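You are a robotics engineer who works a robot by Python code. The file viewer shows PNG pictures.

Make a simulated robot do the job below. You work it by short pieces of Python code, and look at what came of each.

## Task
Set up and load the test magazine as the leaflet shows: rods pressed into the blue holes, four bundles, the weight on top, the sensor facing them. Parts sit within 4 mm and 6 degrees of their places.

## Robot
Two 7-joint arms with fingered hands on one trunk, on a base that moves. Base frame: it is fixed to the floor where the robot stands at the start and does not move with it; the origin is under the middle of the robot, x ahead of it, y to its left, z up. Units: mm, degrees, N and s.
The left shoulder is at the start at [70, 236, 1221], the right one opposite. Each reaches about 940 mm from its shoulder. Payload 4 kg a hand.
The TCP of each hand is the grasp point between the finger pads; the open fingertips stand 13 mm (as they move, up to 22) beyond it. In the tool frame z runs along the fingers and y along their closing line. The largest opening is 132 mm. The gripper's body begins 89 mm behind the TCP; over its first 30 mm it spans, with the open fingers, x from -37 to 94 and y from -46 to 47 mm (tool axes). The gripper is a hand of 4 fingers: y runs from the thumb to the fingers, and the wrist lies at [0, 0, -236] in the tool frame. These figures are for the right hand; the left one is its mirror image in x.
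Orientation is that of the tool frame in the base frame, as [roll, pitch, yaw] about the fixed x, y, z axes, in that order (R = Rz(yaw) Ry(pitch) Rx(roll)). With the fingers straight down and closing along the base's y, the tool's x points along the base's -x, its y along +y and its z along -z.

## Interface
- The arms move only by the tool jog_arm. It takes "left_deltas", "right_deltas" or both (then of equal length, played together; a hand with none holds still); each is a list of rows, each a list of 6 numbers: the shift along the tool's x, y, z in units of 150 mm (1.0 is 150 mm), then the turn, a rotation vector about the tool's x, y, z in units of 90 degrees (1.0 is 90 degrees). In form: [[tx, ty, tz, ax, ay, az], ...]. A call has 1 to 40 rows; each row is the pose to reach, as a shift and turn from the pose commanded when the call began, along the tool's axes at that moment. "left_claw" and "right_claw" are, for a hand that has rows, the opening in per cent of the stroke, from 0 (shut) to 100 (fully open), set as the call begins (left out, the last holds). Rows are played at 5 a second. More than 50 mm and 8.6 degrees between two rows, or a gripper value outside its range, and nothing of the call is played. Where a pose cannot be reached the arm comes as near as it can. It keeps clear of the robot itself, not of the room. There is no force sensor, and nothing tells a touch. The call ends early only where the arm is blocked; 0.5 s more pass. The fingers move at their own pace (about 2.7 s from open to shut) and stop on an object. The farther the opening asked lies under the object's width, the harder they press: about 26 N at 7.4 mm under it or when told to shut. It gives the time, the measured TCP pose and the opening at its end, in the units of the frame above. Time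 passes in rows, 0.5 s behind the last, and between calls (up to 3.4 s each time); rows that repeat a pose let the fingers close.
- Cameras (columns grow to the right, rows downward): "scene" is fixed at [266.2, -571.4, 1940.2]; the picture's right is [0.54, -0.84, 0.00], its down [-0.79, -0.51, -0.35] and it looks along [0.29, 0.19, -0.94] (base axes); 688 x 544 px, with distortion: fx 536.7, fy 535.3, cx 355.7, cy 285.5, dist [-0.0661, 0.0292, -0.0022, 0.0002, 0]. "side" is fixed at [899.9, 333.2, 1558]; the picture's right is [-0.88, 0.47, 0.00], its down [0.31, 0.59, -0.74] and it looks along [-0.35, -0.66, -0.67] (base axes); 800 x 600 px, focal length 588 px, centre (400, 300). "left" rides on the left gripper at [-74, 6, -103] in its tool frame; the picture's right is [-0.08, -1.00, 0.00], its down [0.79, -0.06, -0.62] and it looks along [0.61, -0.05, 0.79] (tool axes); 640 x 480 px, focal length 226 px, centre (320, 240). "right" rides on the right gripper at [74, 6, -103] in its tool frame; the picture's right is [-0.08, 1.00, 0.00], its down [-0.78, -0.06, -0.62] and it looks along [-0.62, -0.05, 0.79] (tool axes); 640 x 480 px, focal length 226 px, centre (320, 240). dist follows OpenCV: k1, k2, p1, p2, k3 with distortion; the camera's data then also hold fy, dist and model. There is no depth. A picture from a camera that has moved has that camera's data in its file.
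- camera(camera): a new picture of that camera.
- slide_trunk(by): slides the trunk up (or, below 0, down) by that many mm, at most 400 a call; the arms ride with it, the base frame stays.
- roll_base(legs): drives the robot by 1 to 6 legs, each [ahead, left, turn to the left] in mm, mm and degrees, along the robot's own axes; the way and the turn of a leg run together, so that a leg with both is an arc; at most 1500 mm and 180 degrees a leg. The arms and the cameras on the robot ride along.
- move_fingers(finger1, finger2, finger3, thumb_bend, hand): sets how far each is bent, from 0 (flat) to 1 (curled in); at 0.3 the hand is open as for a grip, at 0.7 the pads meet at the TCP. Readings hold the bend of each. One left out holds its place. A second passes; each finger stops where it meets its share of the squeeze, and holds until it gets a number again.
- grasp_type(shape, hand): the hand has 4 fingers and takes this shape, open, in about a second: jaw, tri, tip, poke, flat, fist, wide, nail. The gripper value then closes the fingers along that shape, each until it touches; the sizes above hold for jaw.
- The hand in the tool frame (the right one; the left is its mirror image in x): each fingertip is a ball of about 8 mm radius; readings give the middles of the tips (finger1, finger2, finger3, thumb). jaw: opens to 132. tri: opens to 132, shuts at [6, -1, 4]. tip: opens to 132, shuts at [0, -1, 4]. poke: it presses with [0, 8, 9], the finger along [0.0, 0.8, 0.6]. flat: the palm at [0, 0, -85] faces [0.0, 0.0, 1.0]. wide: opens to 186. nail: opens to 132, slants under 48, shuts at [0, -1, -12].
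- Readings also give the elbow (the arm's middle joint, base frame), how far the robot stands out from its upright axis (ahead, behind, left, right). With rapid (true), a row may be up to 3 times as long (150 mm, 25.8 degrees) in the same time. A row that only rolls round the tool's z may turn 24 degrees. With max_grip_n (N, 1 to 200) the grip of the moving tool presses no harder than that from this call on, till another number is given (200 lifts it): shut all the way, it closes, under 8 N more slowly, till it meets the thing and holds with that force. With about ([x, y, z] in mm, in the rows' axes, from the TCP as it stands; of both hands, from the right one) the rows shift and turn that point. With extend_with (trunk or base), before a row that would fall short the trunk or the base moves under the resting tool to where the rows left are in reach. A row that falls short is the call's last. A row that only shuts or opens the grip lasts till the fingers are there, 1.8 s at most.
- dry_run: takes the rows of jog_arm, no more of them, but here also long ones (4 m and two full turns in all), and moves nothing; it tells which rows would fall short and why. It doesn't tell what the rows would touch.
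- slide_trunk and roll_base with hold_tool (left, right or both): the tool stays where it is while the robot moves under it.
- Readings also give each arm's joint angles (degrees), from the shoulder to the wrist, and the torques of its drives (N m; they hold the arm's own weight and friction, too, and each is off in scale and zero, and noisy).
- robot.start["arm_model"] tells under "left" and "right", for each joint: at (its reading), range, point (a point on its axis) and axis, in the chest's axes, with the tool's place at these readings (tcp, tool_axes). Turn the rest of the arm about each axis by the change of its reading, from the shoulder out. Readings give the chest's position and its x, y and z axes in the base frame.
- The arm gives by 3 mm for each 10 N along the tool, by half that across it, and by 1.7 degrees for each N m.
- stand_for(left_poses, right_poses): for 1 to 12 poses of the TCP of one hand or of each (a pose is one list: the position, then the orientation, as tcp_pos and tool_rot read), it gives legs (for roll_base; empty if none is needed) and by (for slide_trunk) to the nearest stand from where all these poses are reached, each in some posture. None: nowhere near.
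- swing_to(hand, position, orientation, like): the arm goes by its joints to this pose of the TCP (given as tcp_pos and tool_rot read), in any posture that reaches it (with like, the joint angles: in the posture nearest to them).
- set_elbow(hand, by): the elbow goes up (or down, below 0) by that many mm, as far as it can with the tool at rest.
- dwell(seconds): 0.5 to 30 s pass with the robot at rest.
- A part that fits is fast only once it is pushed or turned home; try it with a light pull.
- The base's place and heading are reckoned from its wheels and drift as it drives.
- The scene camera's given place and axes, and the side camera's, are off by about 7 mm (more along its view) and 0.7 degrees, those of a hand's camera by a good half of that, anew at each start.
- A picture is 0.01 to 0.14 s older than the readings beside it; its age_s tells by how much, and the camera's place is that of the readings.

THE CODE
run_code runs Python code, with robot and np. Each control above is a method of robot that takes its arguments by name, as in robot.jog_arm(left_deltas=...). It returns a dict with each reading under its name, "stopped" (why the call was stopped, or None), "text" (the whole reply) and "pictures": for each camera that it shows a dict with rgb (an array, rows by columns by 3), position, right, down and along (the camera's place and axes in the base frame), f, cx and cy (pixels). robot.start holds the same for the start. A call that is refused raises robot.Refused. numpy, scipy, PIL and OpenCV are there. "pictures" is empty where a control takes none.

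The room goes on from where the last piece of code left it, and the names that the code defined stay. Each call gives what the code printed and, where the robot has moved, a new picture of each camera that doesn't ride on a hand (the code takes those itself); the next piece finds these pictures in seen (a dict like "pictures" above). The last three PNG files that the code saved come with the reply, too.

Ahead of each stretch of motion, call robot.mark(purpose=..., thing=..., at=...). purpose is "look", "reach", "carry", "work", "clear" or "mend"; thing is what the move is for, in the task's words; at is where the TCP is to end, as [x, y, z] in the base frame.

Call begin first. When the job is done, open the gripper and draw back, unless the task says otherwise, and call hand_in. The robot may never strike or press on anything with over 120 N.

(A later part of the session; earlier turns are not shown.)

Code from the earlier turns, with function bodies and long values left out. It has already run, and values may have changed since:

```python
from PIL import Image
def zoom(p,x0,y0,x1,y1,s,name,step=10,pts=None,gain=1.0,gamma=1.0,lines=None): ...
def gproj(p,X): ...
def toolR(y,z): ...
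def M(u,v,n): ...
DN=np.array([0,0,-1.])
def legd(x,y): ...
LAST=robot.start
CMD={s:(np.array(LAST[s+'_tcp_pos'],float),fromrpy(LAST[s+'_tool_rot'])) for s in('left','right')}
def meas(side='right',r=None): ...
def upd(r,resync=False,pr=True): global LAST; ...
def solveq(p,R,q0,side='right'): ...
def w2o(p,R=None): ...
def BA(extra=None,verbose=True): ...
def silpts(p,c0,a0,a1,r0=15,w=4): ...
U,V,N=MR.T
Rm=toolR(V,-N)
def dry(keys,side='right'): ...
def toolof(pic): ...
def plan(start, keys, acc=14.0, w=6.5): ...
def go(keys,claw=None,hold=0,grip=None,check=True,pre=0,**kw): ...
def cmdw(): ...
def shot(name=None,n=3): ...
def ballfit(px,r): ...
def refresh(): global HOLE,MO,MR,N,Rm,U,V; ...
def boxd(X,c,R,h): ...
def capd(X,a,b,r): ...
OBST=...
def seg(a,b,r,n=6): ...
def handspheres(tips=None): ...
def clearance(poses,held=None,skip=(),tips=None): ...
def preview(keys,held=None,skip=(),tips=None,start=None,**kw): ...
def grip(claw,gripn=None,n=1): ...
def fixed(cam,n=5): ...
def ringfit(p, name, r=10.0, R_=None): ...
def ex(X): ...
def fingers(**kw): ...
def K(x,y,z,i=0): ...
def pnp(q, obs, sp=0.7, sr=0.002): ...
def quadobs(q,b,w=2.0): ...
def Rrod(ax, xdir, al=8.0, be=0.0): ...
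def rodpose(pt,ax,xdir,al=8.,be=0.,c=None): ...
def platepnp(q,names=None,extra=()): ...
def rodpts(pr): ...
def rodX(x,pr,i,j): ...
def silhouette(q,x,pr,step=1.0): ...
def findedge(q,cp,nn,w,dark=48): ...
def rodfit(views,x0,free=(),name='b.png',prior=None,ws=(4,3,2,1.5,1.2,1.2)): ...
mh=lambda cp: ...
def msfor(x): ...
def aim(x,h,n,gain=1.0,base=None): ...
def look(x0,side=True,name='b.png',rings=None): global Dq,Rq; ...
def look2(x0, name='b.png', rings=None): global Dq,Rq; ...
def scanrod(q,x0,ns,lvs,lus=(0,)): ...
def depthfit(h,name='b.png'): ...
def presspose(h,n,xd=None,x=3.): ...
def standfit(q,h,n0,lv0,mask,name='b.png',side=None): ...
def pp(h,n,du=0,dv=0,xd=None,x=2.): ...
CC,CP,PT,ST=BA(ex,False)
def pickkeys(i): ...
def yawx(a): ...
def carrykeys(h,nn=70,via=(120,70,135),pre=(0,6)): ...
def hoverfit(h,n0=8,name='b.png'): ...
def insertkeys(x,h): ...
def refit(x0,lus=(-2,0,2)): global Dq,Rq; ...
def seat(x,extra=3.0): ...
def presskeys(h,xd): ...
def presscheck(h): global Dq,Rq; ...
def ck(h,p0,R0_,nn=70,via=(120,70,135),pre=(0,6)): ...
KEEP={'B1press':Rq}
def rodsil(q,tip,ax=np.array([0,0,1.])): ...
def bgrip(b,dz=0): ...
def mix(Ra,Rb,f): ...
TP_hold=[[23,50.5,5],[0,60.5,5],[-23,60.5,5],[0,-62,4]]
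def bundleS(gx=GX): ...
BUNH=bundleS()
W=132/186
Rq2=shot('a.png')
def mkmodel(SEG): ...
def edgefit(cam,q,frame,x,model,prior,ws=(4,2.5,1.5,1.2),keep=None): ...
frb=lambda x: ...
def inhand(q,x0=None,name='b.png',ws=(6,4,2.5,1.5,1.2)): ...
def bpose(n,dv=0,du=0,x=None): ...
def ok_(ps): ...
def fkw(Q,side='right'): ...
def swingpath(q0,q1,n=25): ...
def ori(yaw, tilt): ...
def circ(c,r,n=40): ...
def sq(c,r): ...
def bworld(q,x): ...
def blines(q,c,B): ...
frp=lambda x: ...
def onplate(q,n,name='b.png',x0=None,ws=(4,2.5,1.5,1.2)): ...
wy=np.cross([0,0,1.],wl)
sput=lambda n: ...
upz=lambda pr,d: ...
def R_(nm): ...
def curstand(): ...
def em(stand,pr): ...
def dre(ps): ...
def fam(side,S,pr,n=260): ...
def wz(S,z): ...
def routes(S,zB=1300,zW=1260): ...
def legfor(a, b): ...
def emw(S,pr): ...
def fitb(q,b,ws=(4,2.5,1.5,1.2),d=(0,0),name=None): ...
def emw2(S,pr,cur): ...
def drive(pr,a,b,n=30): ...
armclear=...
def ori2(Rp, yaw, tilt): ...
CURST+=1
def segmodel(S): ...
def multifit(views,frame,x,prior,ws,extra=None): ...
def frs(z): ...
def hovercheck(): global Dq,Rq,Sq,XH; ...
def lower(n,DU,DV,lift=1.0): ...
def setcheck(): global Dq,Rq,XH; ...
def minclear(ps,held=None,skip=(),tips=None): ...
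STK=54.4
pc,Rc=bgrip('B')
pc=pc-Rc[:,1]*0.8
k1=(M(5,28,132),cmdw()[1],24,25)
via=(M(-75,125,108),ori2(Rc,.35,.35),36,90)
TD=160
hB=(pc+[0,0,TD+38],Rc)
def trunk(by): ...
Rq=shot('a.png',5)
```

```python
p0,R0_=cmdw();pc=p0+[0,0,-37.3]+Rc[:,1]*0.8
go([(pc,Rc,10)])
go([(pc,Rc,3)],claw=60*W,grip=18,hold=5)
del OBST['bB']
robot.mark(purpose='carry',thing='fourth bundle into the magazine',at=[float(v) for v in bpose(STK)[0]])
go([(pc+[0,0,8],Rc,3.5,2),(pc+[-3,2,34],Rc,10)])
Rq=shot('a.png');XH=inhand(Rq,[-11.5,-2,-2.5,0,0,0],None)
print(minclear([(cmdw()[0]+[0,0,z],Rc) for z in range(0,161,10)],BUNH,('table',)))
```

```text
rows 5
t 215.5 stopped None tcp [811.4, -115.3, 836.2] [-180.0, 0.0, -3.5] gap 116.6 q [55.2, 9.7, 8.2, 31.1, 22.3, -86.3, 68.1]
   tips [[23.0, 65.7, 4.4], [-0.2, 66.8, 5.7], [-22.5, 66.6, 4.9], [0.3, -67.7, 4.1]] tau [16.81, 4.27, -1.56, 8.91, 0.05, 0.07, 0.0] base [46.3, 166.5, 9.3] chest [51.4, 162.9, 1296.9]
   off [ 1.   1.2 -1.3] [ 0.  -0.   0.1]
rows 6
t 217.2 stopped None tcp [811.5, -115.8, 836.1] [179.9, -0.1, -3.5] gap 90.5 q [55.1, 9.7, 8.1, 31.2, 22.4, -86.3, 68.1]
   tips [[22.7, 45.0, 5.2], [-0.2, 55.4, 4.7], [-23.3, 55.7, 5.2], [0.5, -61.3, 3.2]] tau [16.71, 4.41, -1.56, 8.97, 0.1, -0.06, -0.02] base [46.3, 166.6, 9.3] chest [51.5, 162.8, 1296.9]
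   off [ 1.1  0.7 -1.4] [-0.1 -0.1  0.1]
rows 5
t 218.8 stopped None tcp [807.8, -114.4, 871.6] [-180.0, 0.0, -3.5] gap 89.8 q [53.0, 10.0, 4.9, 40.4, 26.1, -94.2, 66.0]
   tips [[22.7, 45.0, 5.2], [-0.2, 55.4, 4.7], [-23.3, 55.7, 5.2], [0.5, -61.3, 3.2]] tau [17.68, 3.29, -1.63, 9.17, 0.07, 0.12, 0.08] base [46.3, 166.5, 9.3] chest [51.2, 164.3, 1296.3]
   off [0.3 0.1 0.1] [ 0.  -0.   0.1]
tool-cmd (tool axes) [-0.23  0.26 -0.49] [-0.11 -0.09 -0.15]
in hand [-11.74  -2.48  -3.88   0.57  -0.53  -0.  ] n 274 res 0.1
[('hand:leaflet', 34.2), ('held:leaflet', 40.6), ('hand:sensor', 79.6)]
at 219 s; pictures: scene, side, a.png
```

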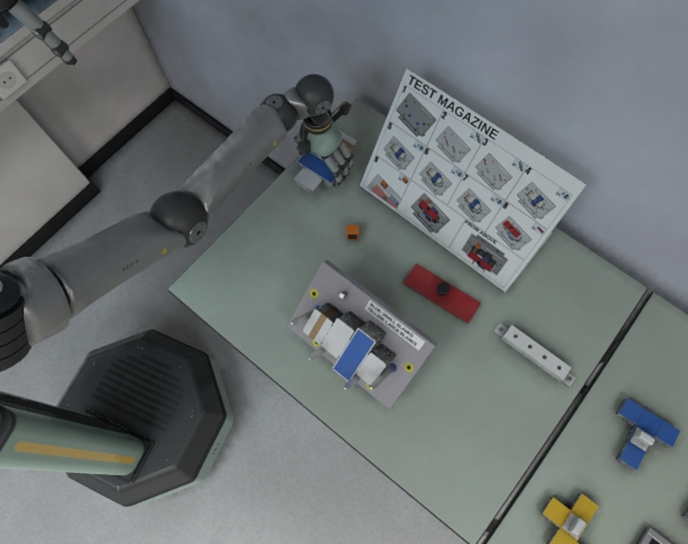

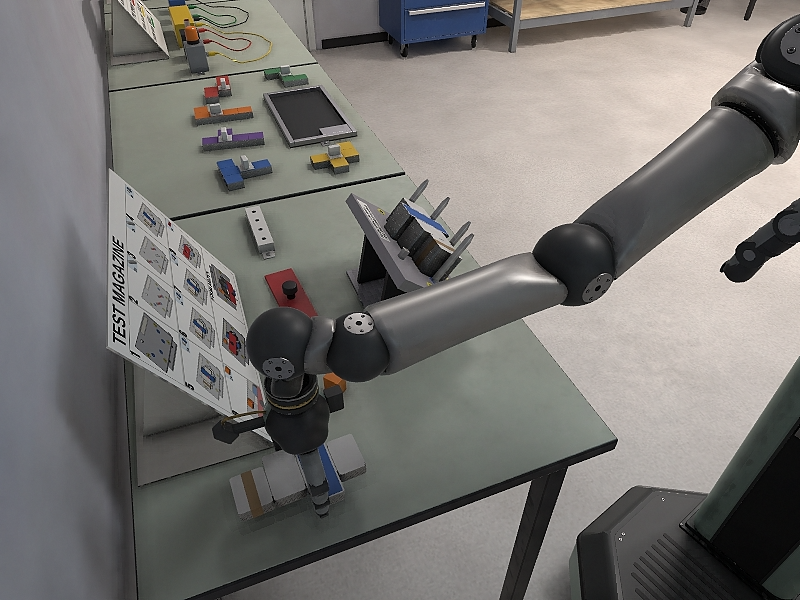

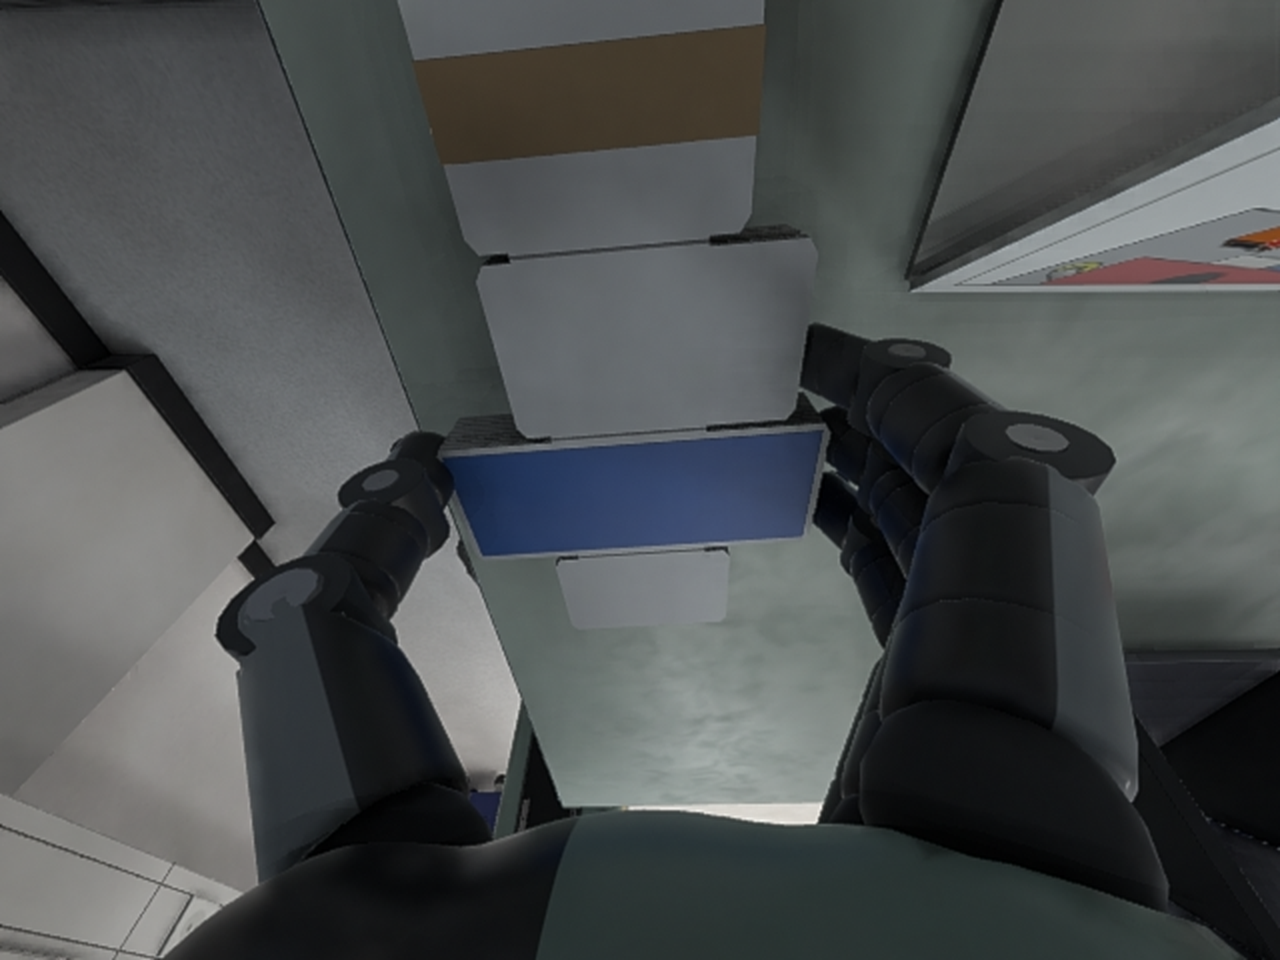

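```python
trunk(TD)
back=[(via[0]+N*15,via[1],38,90),bpose(130,12,-6)+(30,18),bpose(111,1.5,-1.0)+(10,)]
pb=plan(cmdw(),back);mc=minclear(pb[:-3],BUNH,('table',));o=ok_(pb+[bpose(STK)]);print(mc,o)
if o=='OK' and mc[0][1]>15:
    go(back);print(LAST['right_elbow']);hb=hovercheck()
```

```text
t 221.3 stopped None tcp [807.7, -114.2, 1030.8] [-180.0, 0.0, -3.4] gap 89.8 q [52.9, 10.0, 4.9, 40.8, 26.0, -94.4, 66.1]
   tips [[22.7, 45.0, 5.2], [-0.2, 55.4, 4.7], [-23.3, 55.7, 5.2], [0.5, -61.3, 3.2]] tau [17.34, 4.15, -1.75, 9.93, 0.11, 0.0, -0.01] base [46.3, 166.6, 9.3] chest [51.1, 163.9, 1455.9]
   off [ 0.2  0.3 -0.7]
[('held:rB1', 25.3), ('hand:rB2', 28.6), ('held:rB2', 31.9)] OK
rows 19
t 225.6 stopped None tcp [407.4, -413.5, 1019.1] [139.3, -0.2, 83.9] gap 88.8 q [39.2, 1.4, 108.4, 113.7, 12.0, -106.1, -107.6]
   tips [[22.7, 45.0, 5.2], [0.2, 53.4, 4.3], [-23.5, 53.3, 4.2], [0.5, -61.3, 3.2]] tau [6.04, 8.19, -8.69, 8.11, -0.27, -0.16, 0.08] base [46.3, 166.6, 9.3] chest [49.5, 163.9, 1456.7]
   off [-0.3  0.8 -0.5] [-0.2 -0.1 -0.1]
[367.3, -59.0, 1181.6]
tool-cmd (tool axes) [ 0.06 -0.68  1.82] [-0.26 -0.2  -0.06]
in hand [-11.67  -2.46  -3.96   0.64  -0.56  -0.  ] n 280 res 0.11
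bundle in plate (arm) [ 24.04  -5.65 127.49] [ 0.2  -0.23  0.06]
   res by edge [-0.15, -0.1, 0.2, -0.19, 0.21, 0.1, 0.3, -0.2]
   res by edge [0.09, -0.11, -0.11, -0.0, -0.15, -0.01]
fixed cams: shift [-0.89  1.09  0.47 -0.09] -> [ 23.15  -4.55 127.96]
[[240.63 143.13]
 [394.31  52.64]]
at 226 s; pictures: scene, side, a.png, b.png, c.png
```

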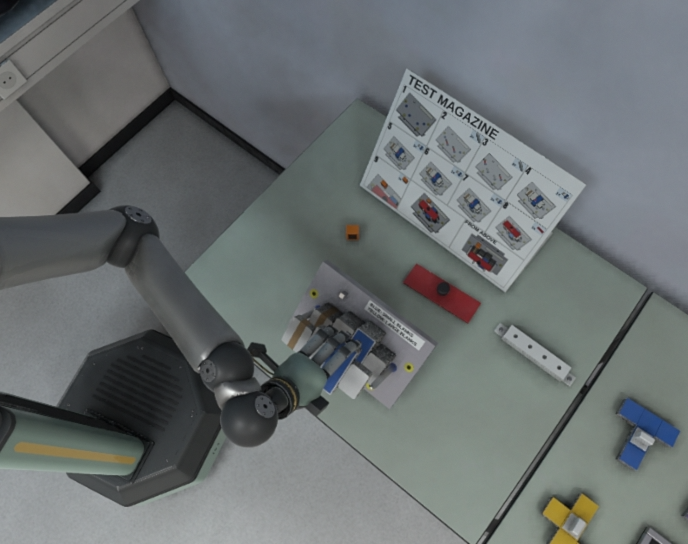

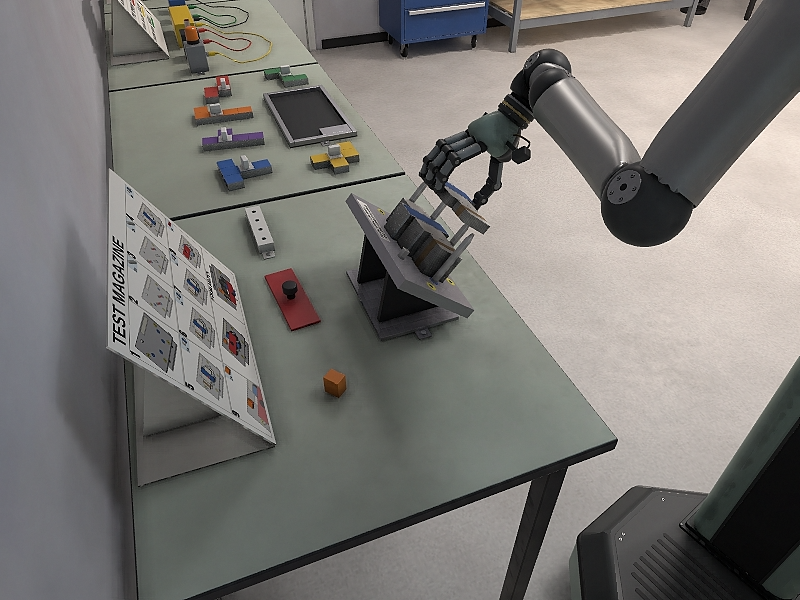

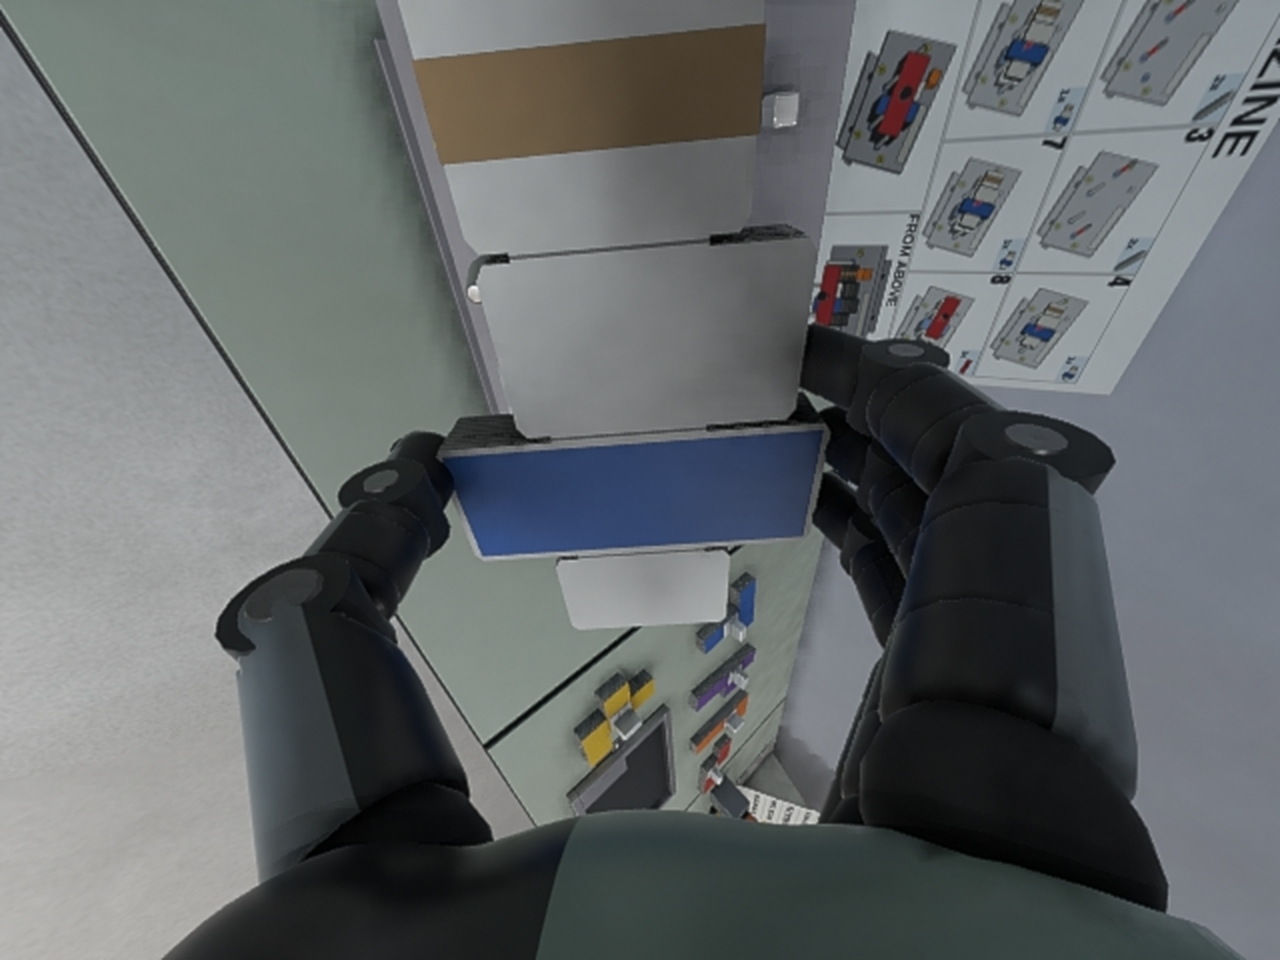

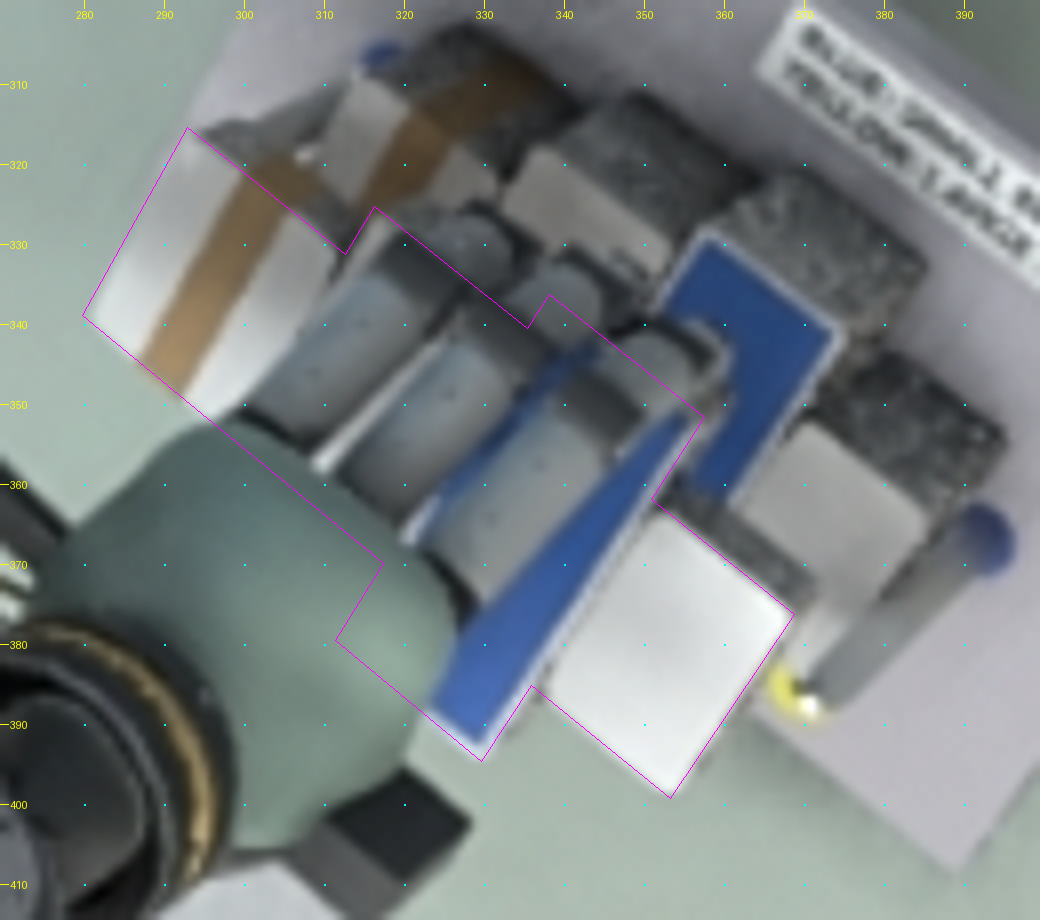

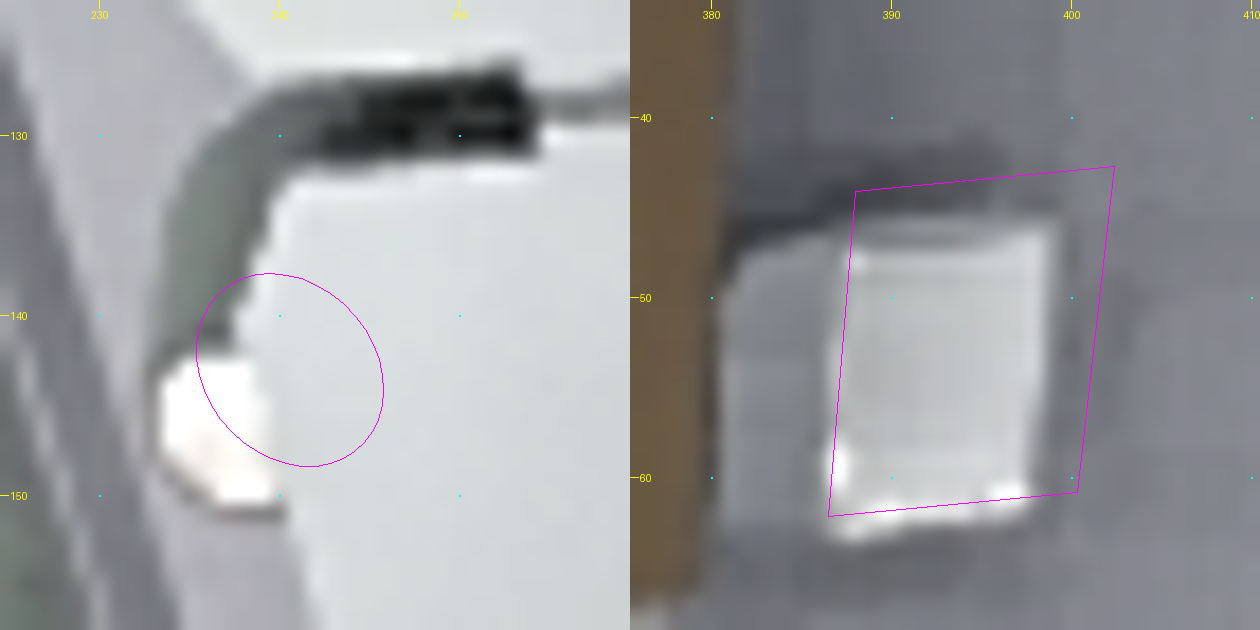

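```python
DU,DV=1.3,-0.4
ks=lower(STK,DU,DV,1.3);ks=[bpose(107,1.8+DV,DU)+(3,1.5)]+ks[1:]
go(ks)
setcheck()
```

```text
rows 9
t 228.2 stopped None tcp [442.3, -420.9, 975.4] [139.3, -0.2, 83.9] gap 89.2 q [41.3, 1.7, 109.7, 105.2, 11.6, -97.0, -109.1]
   tips [[22.7, 45.0, 5.2], [0.2, 53.4, 4.3], [-23.5, 53.3, 4.2], [0.5, -61.3, 3.2]] tau [7.04, 8.37, -9.26, 7.13, -0.38, -0.25, -0.02] base [46.3, 166.6, 9.3] chest [49.5, 163.9, 1456.7]
   off [ 0.6 -0.5 -0.7] [-0.2 -0.1 -0.1]
tool-cmd (tool axes) [-1.21  1.1   0.47] [-0.03 -0.35 -0.09]
pnp [-0.29 -1.09 -1.05  0.08 -0.04  0.01] rms 0.01
pnp [-0.29 -1.09 -1.05  0.08 -0.04  0.01] rms 0.01
rings used 1
in hand [-11.68  -2.43  -3.99   0.59  -0.44   0.01] n 285 res 0.11
bundle in plate [26.03 -5.61 73.57] [ 0.06 -0.15  0.04]
at 228 s; pictures: scene, side, a.png, c.png
```

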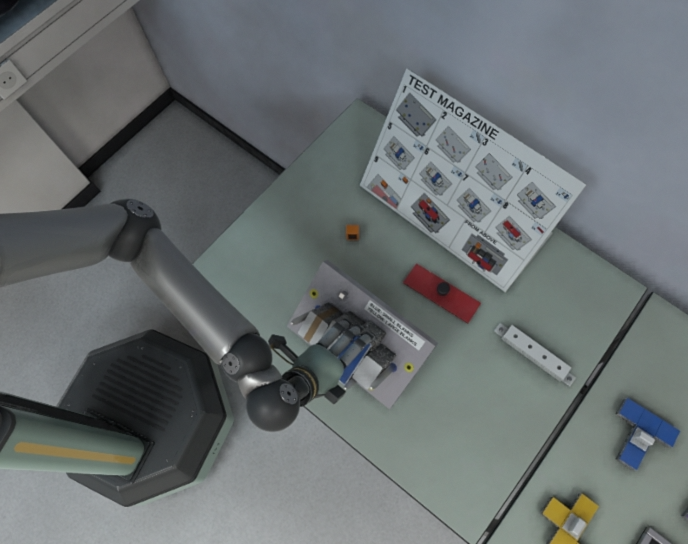

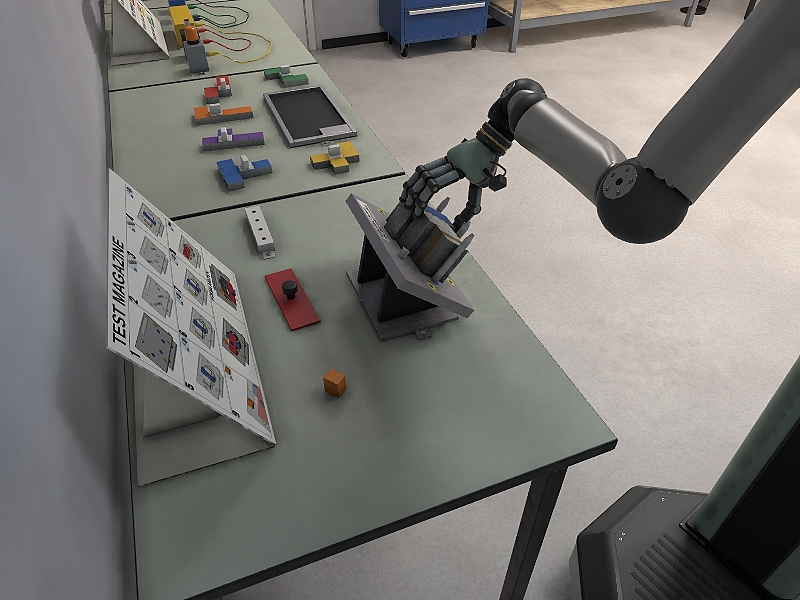

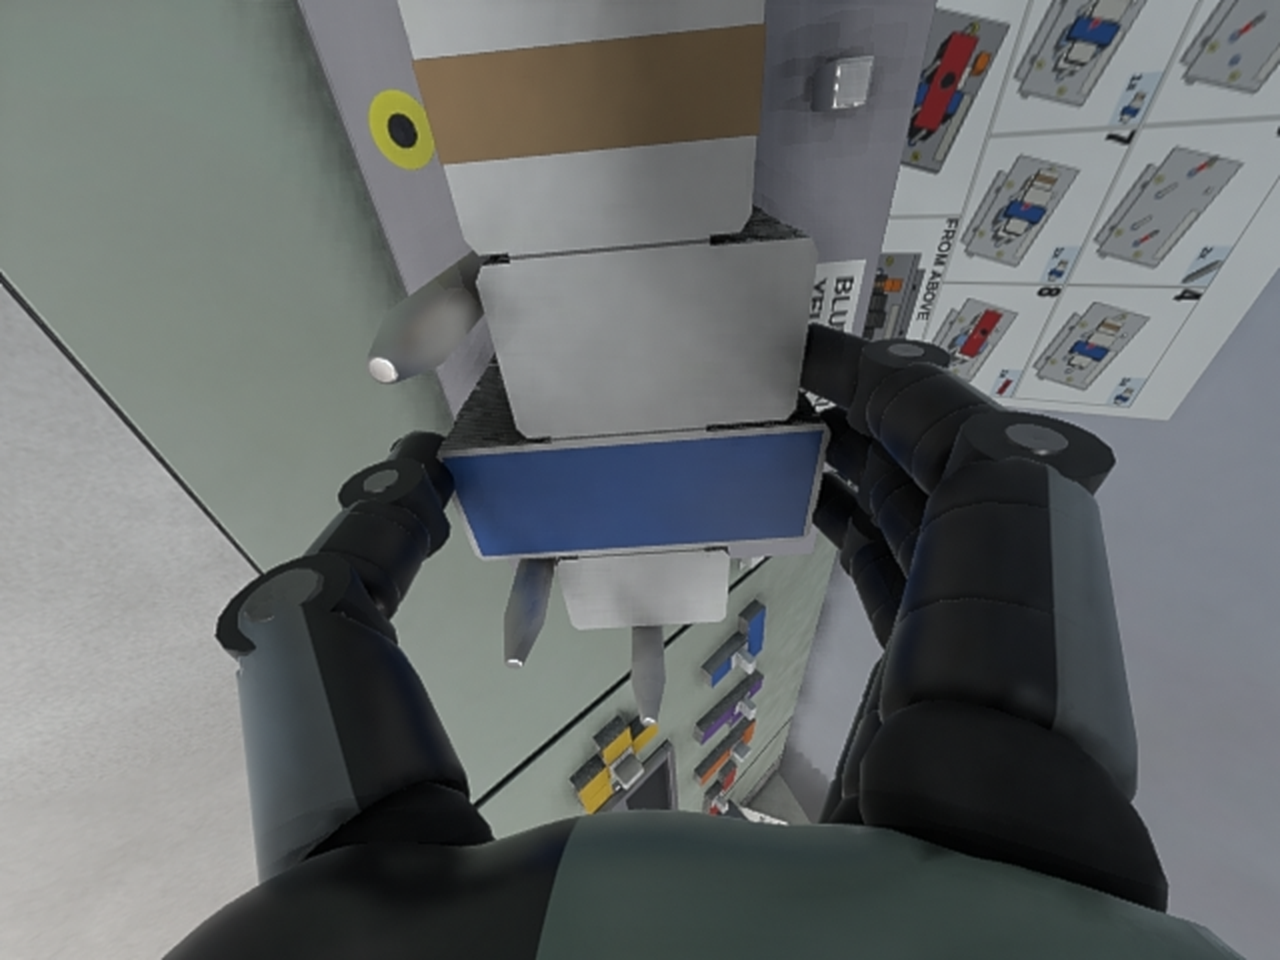

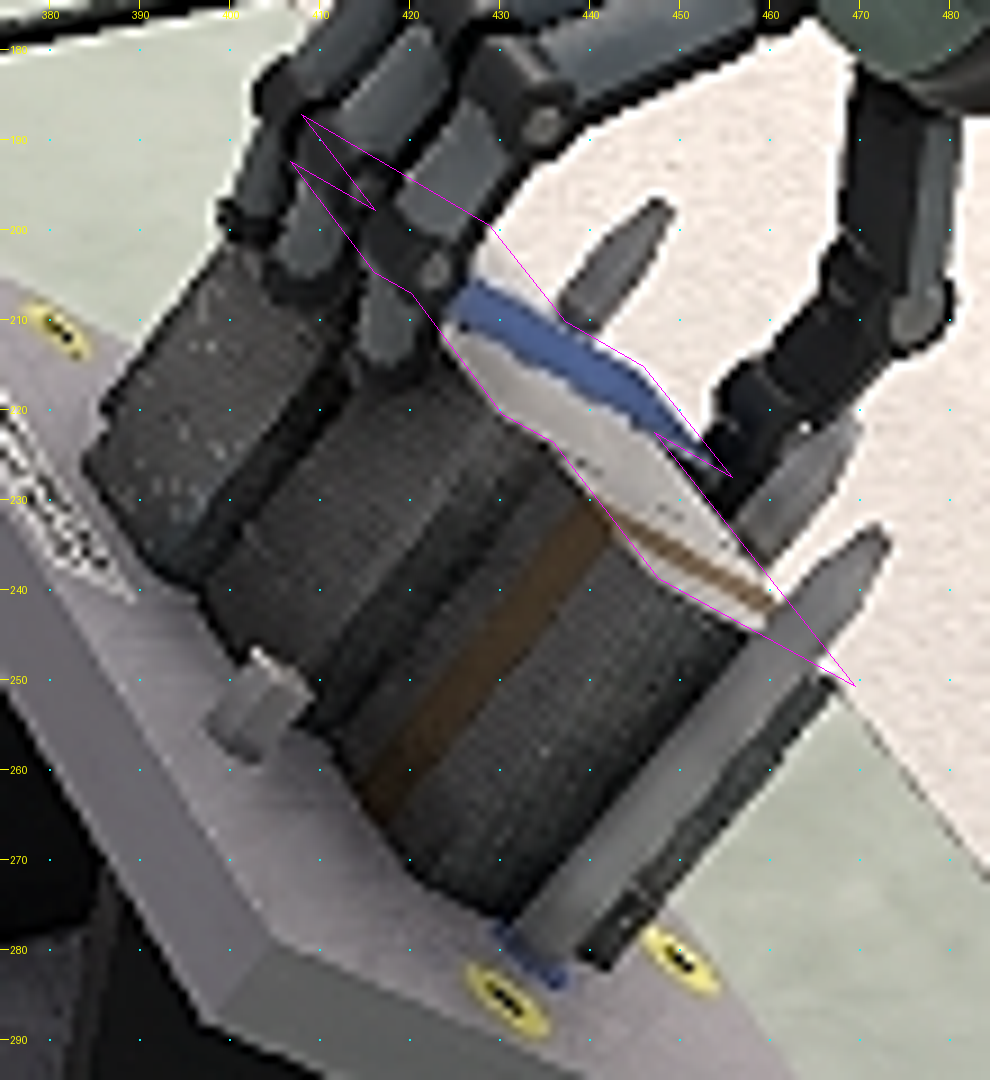

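```python
p0,R0_=cmdw()
robot.mark(purpose='clear',thing='fourth bundle',at=[float(v) for v in p0+N*40])
grip(117*W)
go([(p0+N*20,R0_,9,4),(p0+N*40,R0_,14)])
STK=72.5
Rq=platepnp(shot('a.png'));x=onplate(Rq,STK,None)
Dq=fixed('side',8);Sq=fixed('scene',8)
kc=PT['knob'].copy()
def hc(c,r,n=40): a=np.linspace(0,2*np.pi,n);return np.array(c)+r*np.c_[np.cos(a),np.sin(a),0*a]
def knoblines(q,kc,prof): return [gproj(q,hc([kc[0],kc[1],z],r)) for z,r in prof]
prof=[(854.8,13),(843,13),(825,6.5)]
ims=[]
for q,w,s in((Dq,22,14),(KEEP['Bhigh'],30,10),(Rq2,38,8),(Sq,16,19)):
    a=gproj(q,kc-[0,0,14])[0].astype(int);a[0]=min(a[0],q['rgb'].shape[1]-w);ims.append(zoom(q,a[0]-w,a[1]-w,a[0]+w,a[1]+w,s,None,gain=1.8,gamma=.7,lines=knoblines(q,kc,prof)))
o=Image.new('RGB',(1240,1240))
for i,im in enumerate(ims): o.paste(im,(620*(i%2),620*(i//2)))
o.save('b.png')
```

```text
t 229.8 stopped None tcp [441.3, -419.6, 975.4] [139.3, -0.2, 83.9] gap 117.6 q [41.3, 1.7, 109.6, 105.2, 11.6, -97.1, -109.1]
   tips [[24.3, 66.2, 6.2], [0.2, 66.7, 5.3], [-22.7, 67.0, 4.9], [0.5, -67.5, 4.5]] tau [6.6, 7.69, -8.44, 6.53, -0.31, -0.2, 0.03] base [46.3, 166.5, 9.3] chest [49.4, 164.0, 1456.7]
rows 5
t 231.2 stopped None tcp [415.8, -417.7, 1005.7] [139.3, -0.2, 83.8] gap 117.5 q [39.9, 1.7, 109.0, 111.0, 11.4, -103.4, -107.9]
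   tips [[24.3, 66.2, 6.2], [0.2, 66.7, 5.3], [-22.7, 67.0, 4.9], [0.8, -68.7, 4.5]] tau [6.49, 8.8, -8.33, 6.4, -0.39, -0.25, 0.03] base [46.3, 166.5, 9.3] chest [49.2, 164.2, 1456.7]
   off [-0.3 -0.1 -1.1] [-0.2 -0.1 -0.2]
tool-cmd (tool axes) [-0.6  -1.48  1.97] [-0.1  -0.25 -0.04]
pnp [ 0.91 -0.95 -0.24  0.07  0.04  0.06] rms 0.01
pnp [ 0.91 -0.94 -0.24  0.07  0.04  0.06] rms 0.01
rings used 1
on plate [26.04 -8.2  71.67 -0.02  0.24  0.17] n 285 res 0.11
at 231 s; pictures: scene, side, a.png, b.png
```

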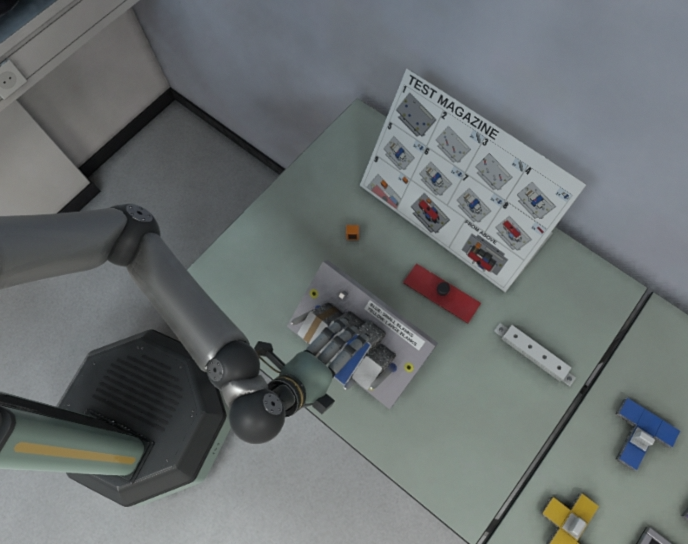

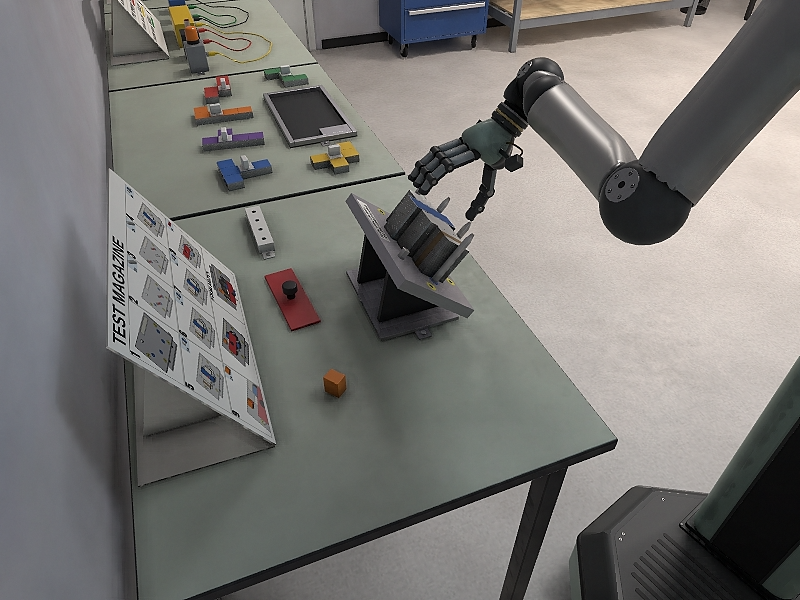

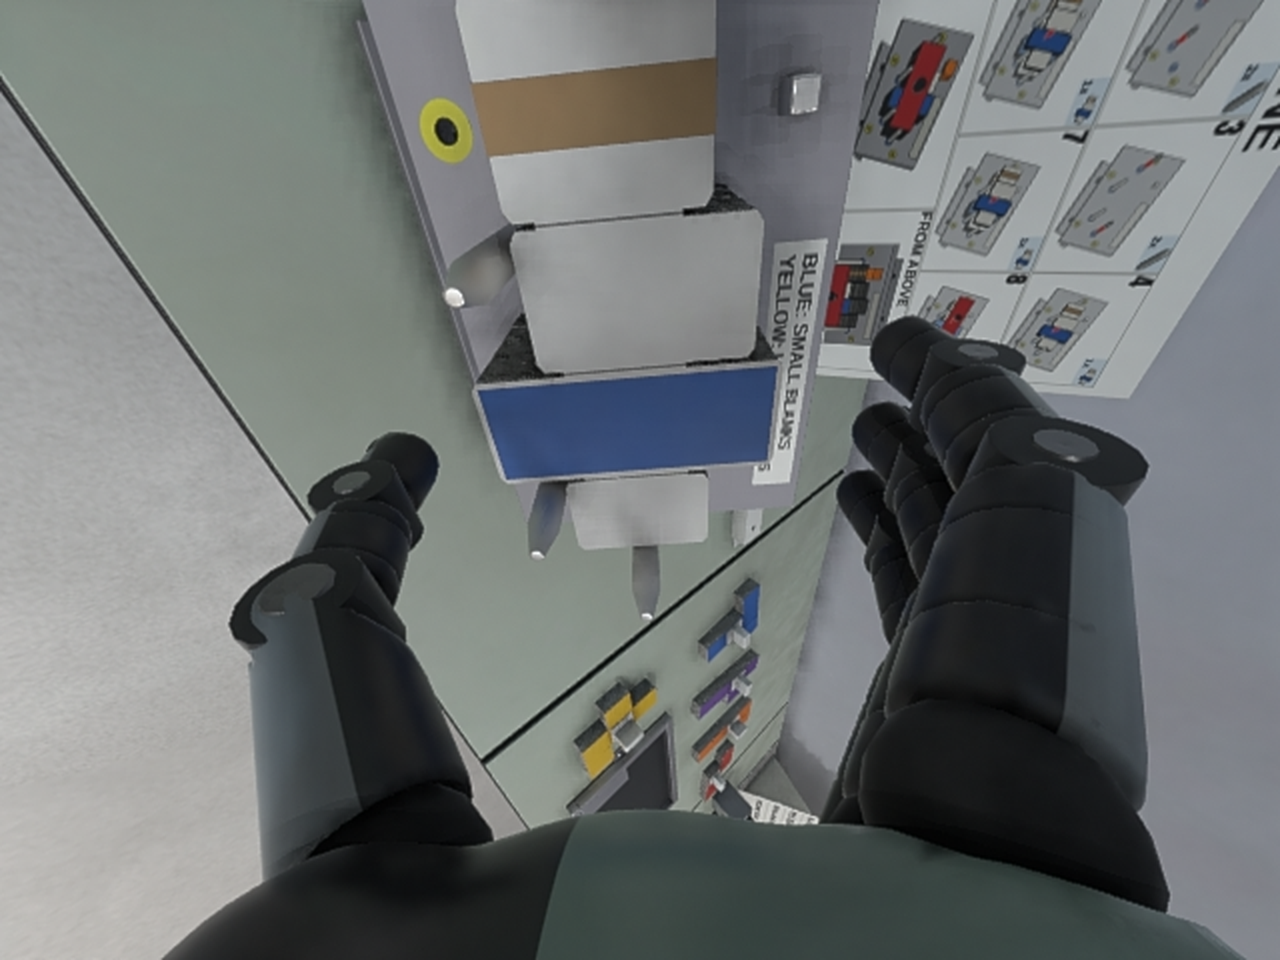

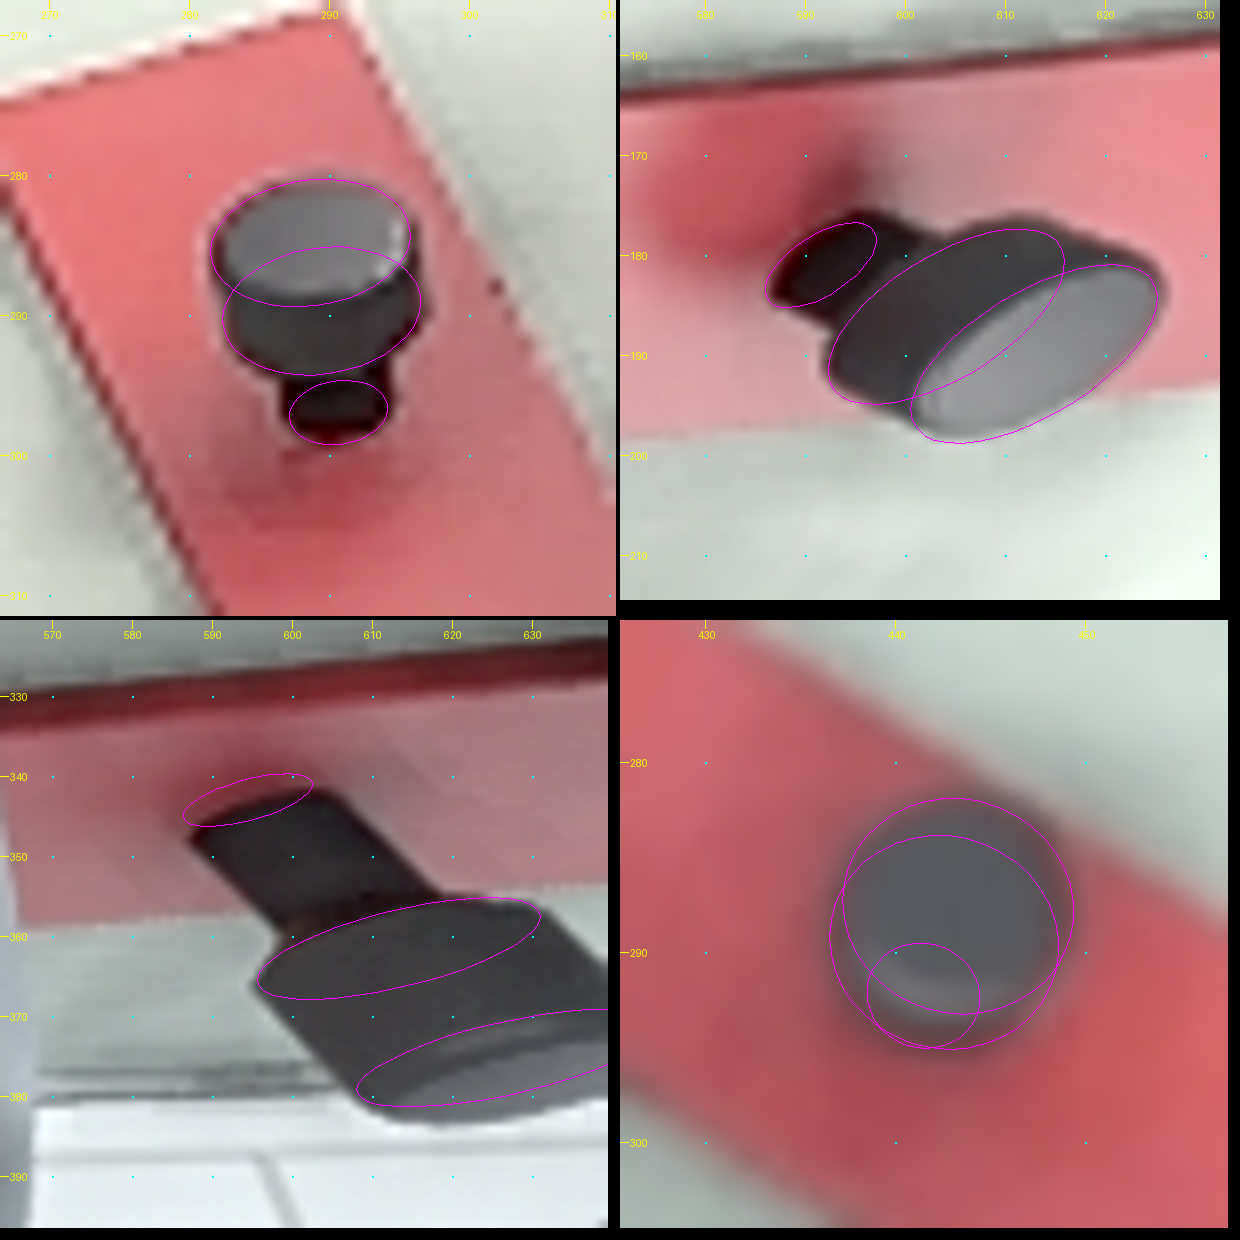

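```python
kc=np.array([696.0,-496.2,849.0]);KOFF=np.array([2.4,-0.8,4.5])
Rw=toolR(wy,DN);pw=kc-Rw@KOFF
cs=curstand();S4=(74,8,cs[2],cs[3])
TP_50=[[23,33,5],[0,33,5],[-23,33,5],[0,-35,4]];TP_knob=[[23,8,5],[0,20,5],[-23,8,5],[0,-22,4]]
WH=np.array([[KOFF[0]+x_,y_,KOFF[2]+26,3] for x_ in np.linspace(-81,81,19) for y_ in(-25,0,25)])
pre_=emw2(S4,(pw+[0,0,70],Rw),cs);print(pre_[0])
p0,R0_=cmdw()
ks=[(M(8,40,125),R0_,24,30),(M(-15,135,92),ori2(Rw,.5,.45),34,70),(pre_[0]+[-8,-8,85],ori2(Rw,1,.9),34,45),pre_+(28,)]
ps=plan(cmdw(),ks);print(len(ps),minclear(ps),minclear(ps,None,(),TP_50),minclear(drive(pre_,cs,S4),None,(),TP_50))
pick_=emw2(S4,(pw,Rw),cs)
def wpose(n,dv=0,du=0): return M(0.15+du,-6.6+dv,n+28)-Rm@KOFF,Rm
back=[(pre_[0]+[-8,-8,100],ori2(Rw,1,.9),26,45),(M(-15,135,125),ori2(Rw,.5,.45),34,70),wpose(122,14)+(28,15),wpose(109,2)+(10,)]
pb=plan(pre_,back);print(len(pb),minclear(pb[:-3],WH,('weight',),TP_knob),minclear(drive(pre_,cs,S4),WH,('weight',),TP_knob))
print(ok_(ps+[pick_]),'|',ok_(ps[::2]+[pre_,pick_,pre_]+pb+[wpose(STK)]))
print(legfor(cs,S4),legd(*S4[:2]),min(legd(cs[0]+(S4[0]-cs[0])*f,cs[1]+(S4[1]-cs[1])*f) for f in np.linspace(0,1,9)))
print(solveq(*w2o(*pick_),[45,10,10,40,0,-80,-30]))
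```

```text
[ 668.49 -340.22  923.5 ]
14 [('hand:plate', 9.9), ('hand:foot', 10.0), ('hand:rB2', 25.8)] [('hand:stack', 25.9), ('hand:rB3', 27.0), ('hand:rB2', 29.3)] [('hand:plate', 30.9), ('hand:foot', 34.5), ('hand:weight', 56.2)]
16 [('held:rB1', 17.2), ('held:rB4', 21.0), ('hand:plate', 34.5)] [('hand:plate', 34.1), ('held:sensor', 35.0), ('held:foot', 44.7)]
OK | OK
[1.7216976995858224, -160.89305689504204, 0.0] 366.6606060105176 366.6606060105176
(array([ 34.96,  24.48,  31.23,  32.19,   1.2 , -73.98, -28.68]), np.float64(1.4018554641969332e-12), np.float64(30.19395475917267), np.float64(162.72813211390593))
at 231 s; pictures: scene, side
```

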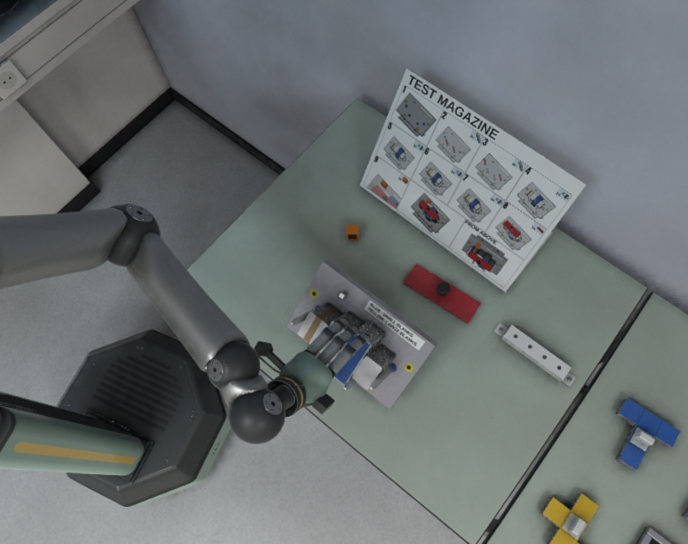

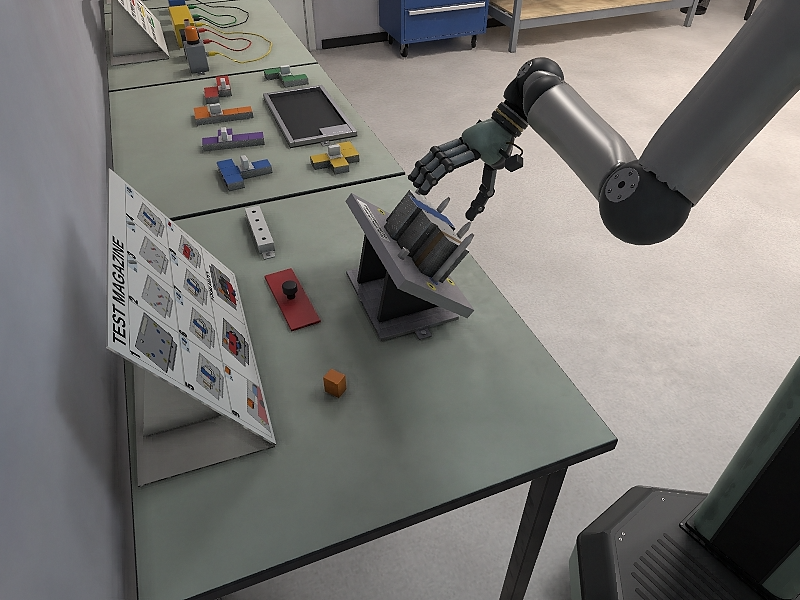

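```python
import inspect
print(ST,CURST, list(OBST))
qs=fixed('side');qc=fixed('scene')
Image.fromarray(qs['rgb'].astype(np.uint8)).resize((1600,1200),Image.LANCZOS).save('a.png')
Image.fromarray(qc['rgb'].astype(np.uint8)).resize((1376,1088),Image.LANCZOS).save('b.png')
```

```text
[array([0., 0., 0.]), array([-1.72,  8.88,  0.  ]), array([-1.72,  8.88,  0.  ]), array([-0.07,  3.11,  0.  ])] 3 ['table', 'plate', 'foot', 'post', 'leaflet', 'weight', 'sensor', 'rack', 'rB2', 'rB3', 'rB1', 'rB4', 'stack']
at 231 s; pictures: a.png, b.png
```

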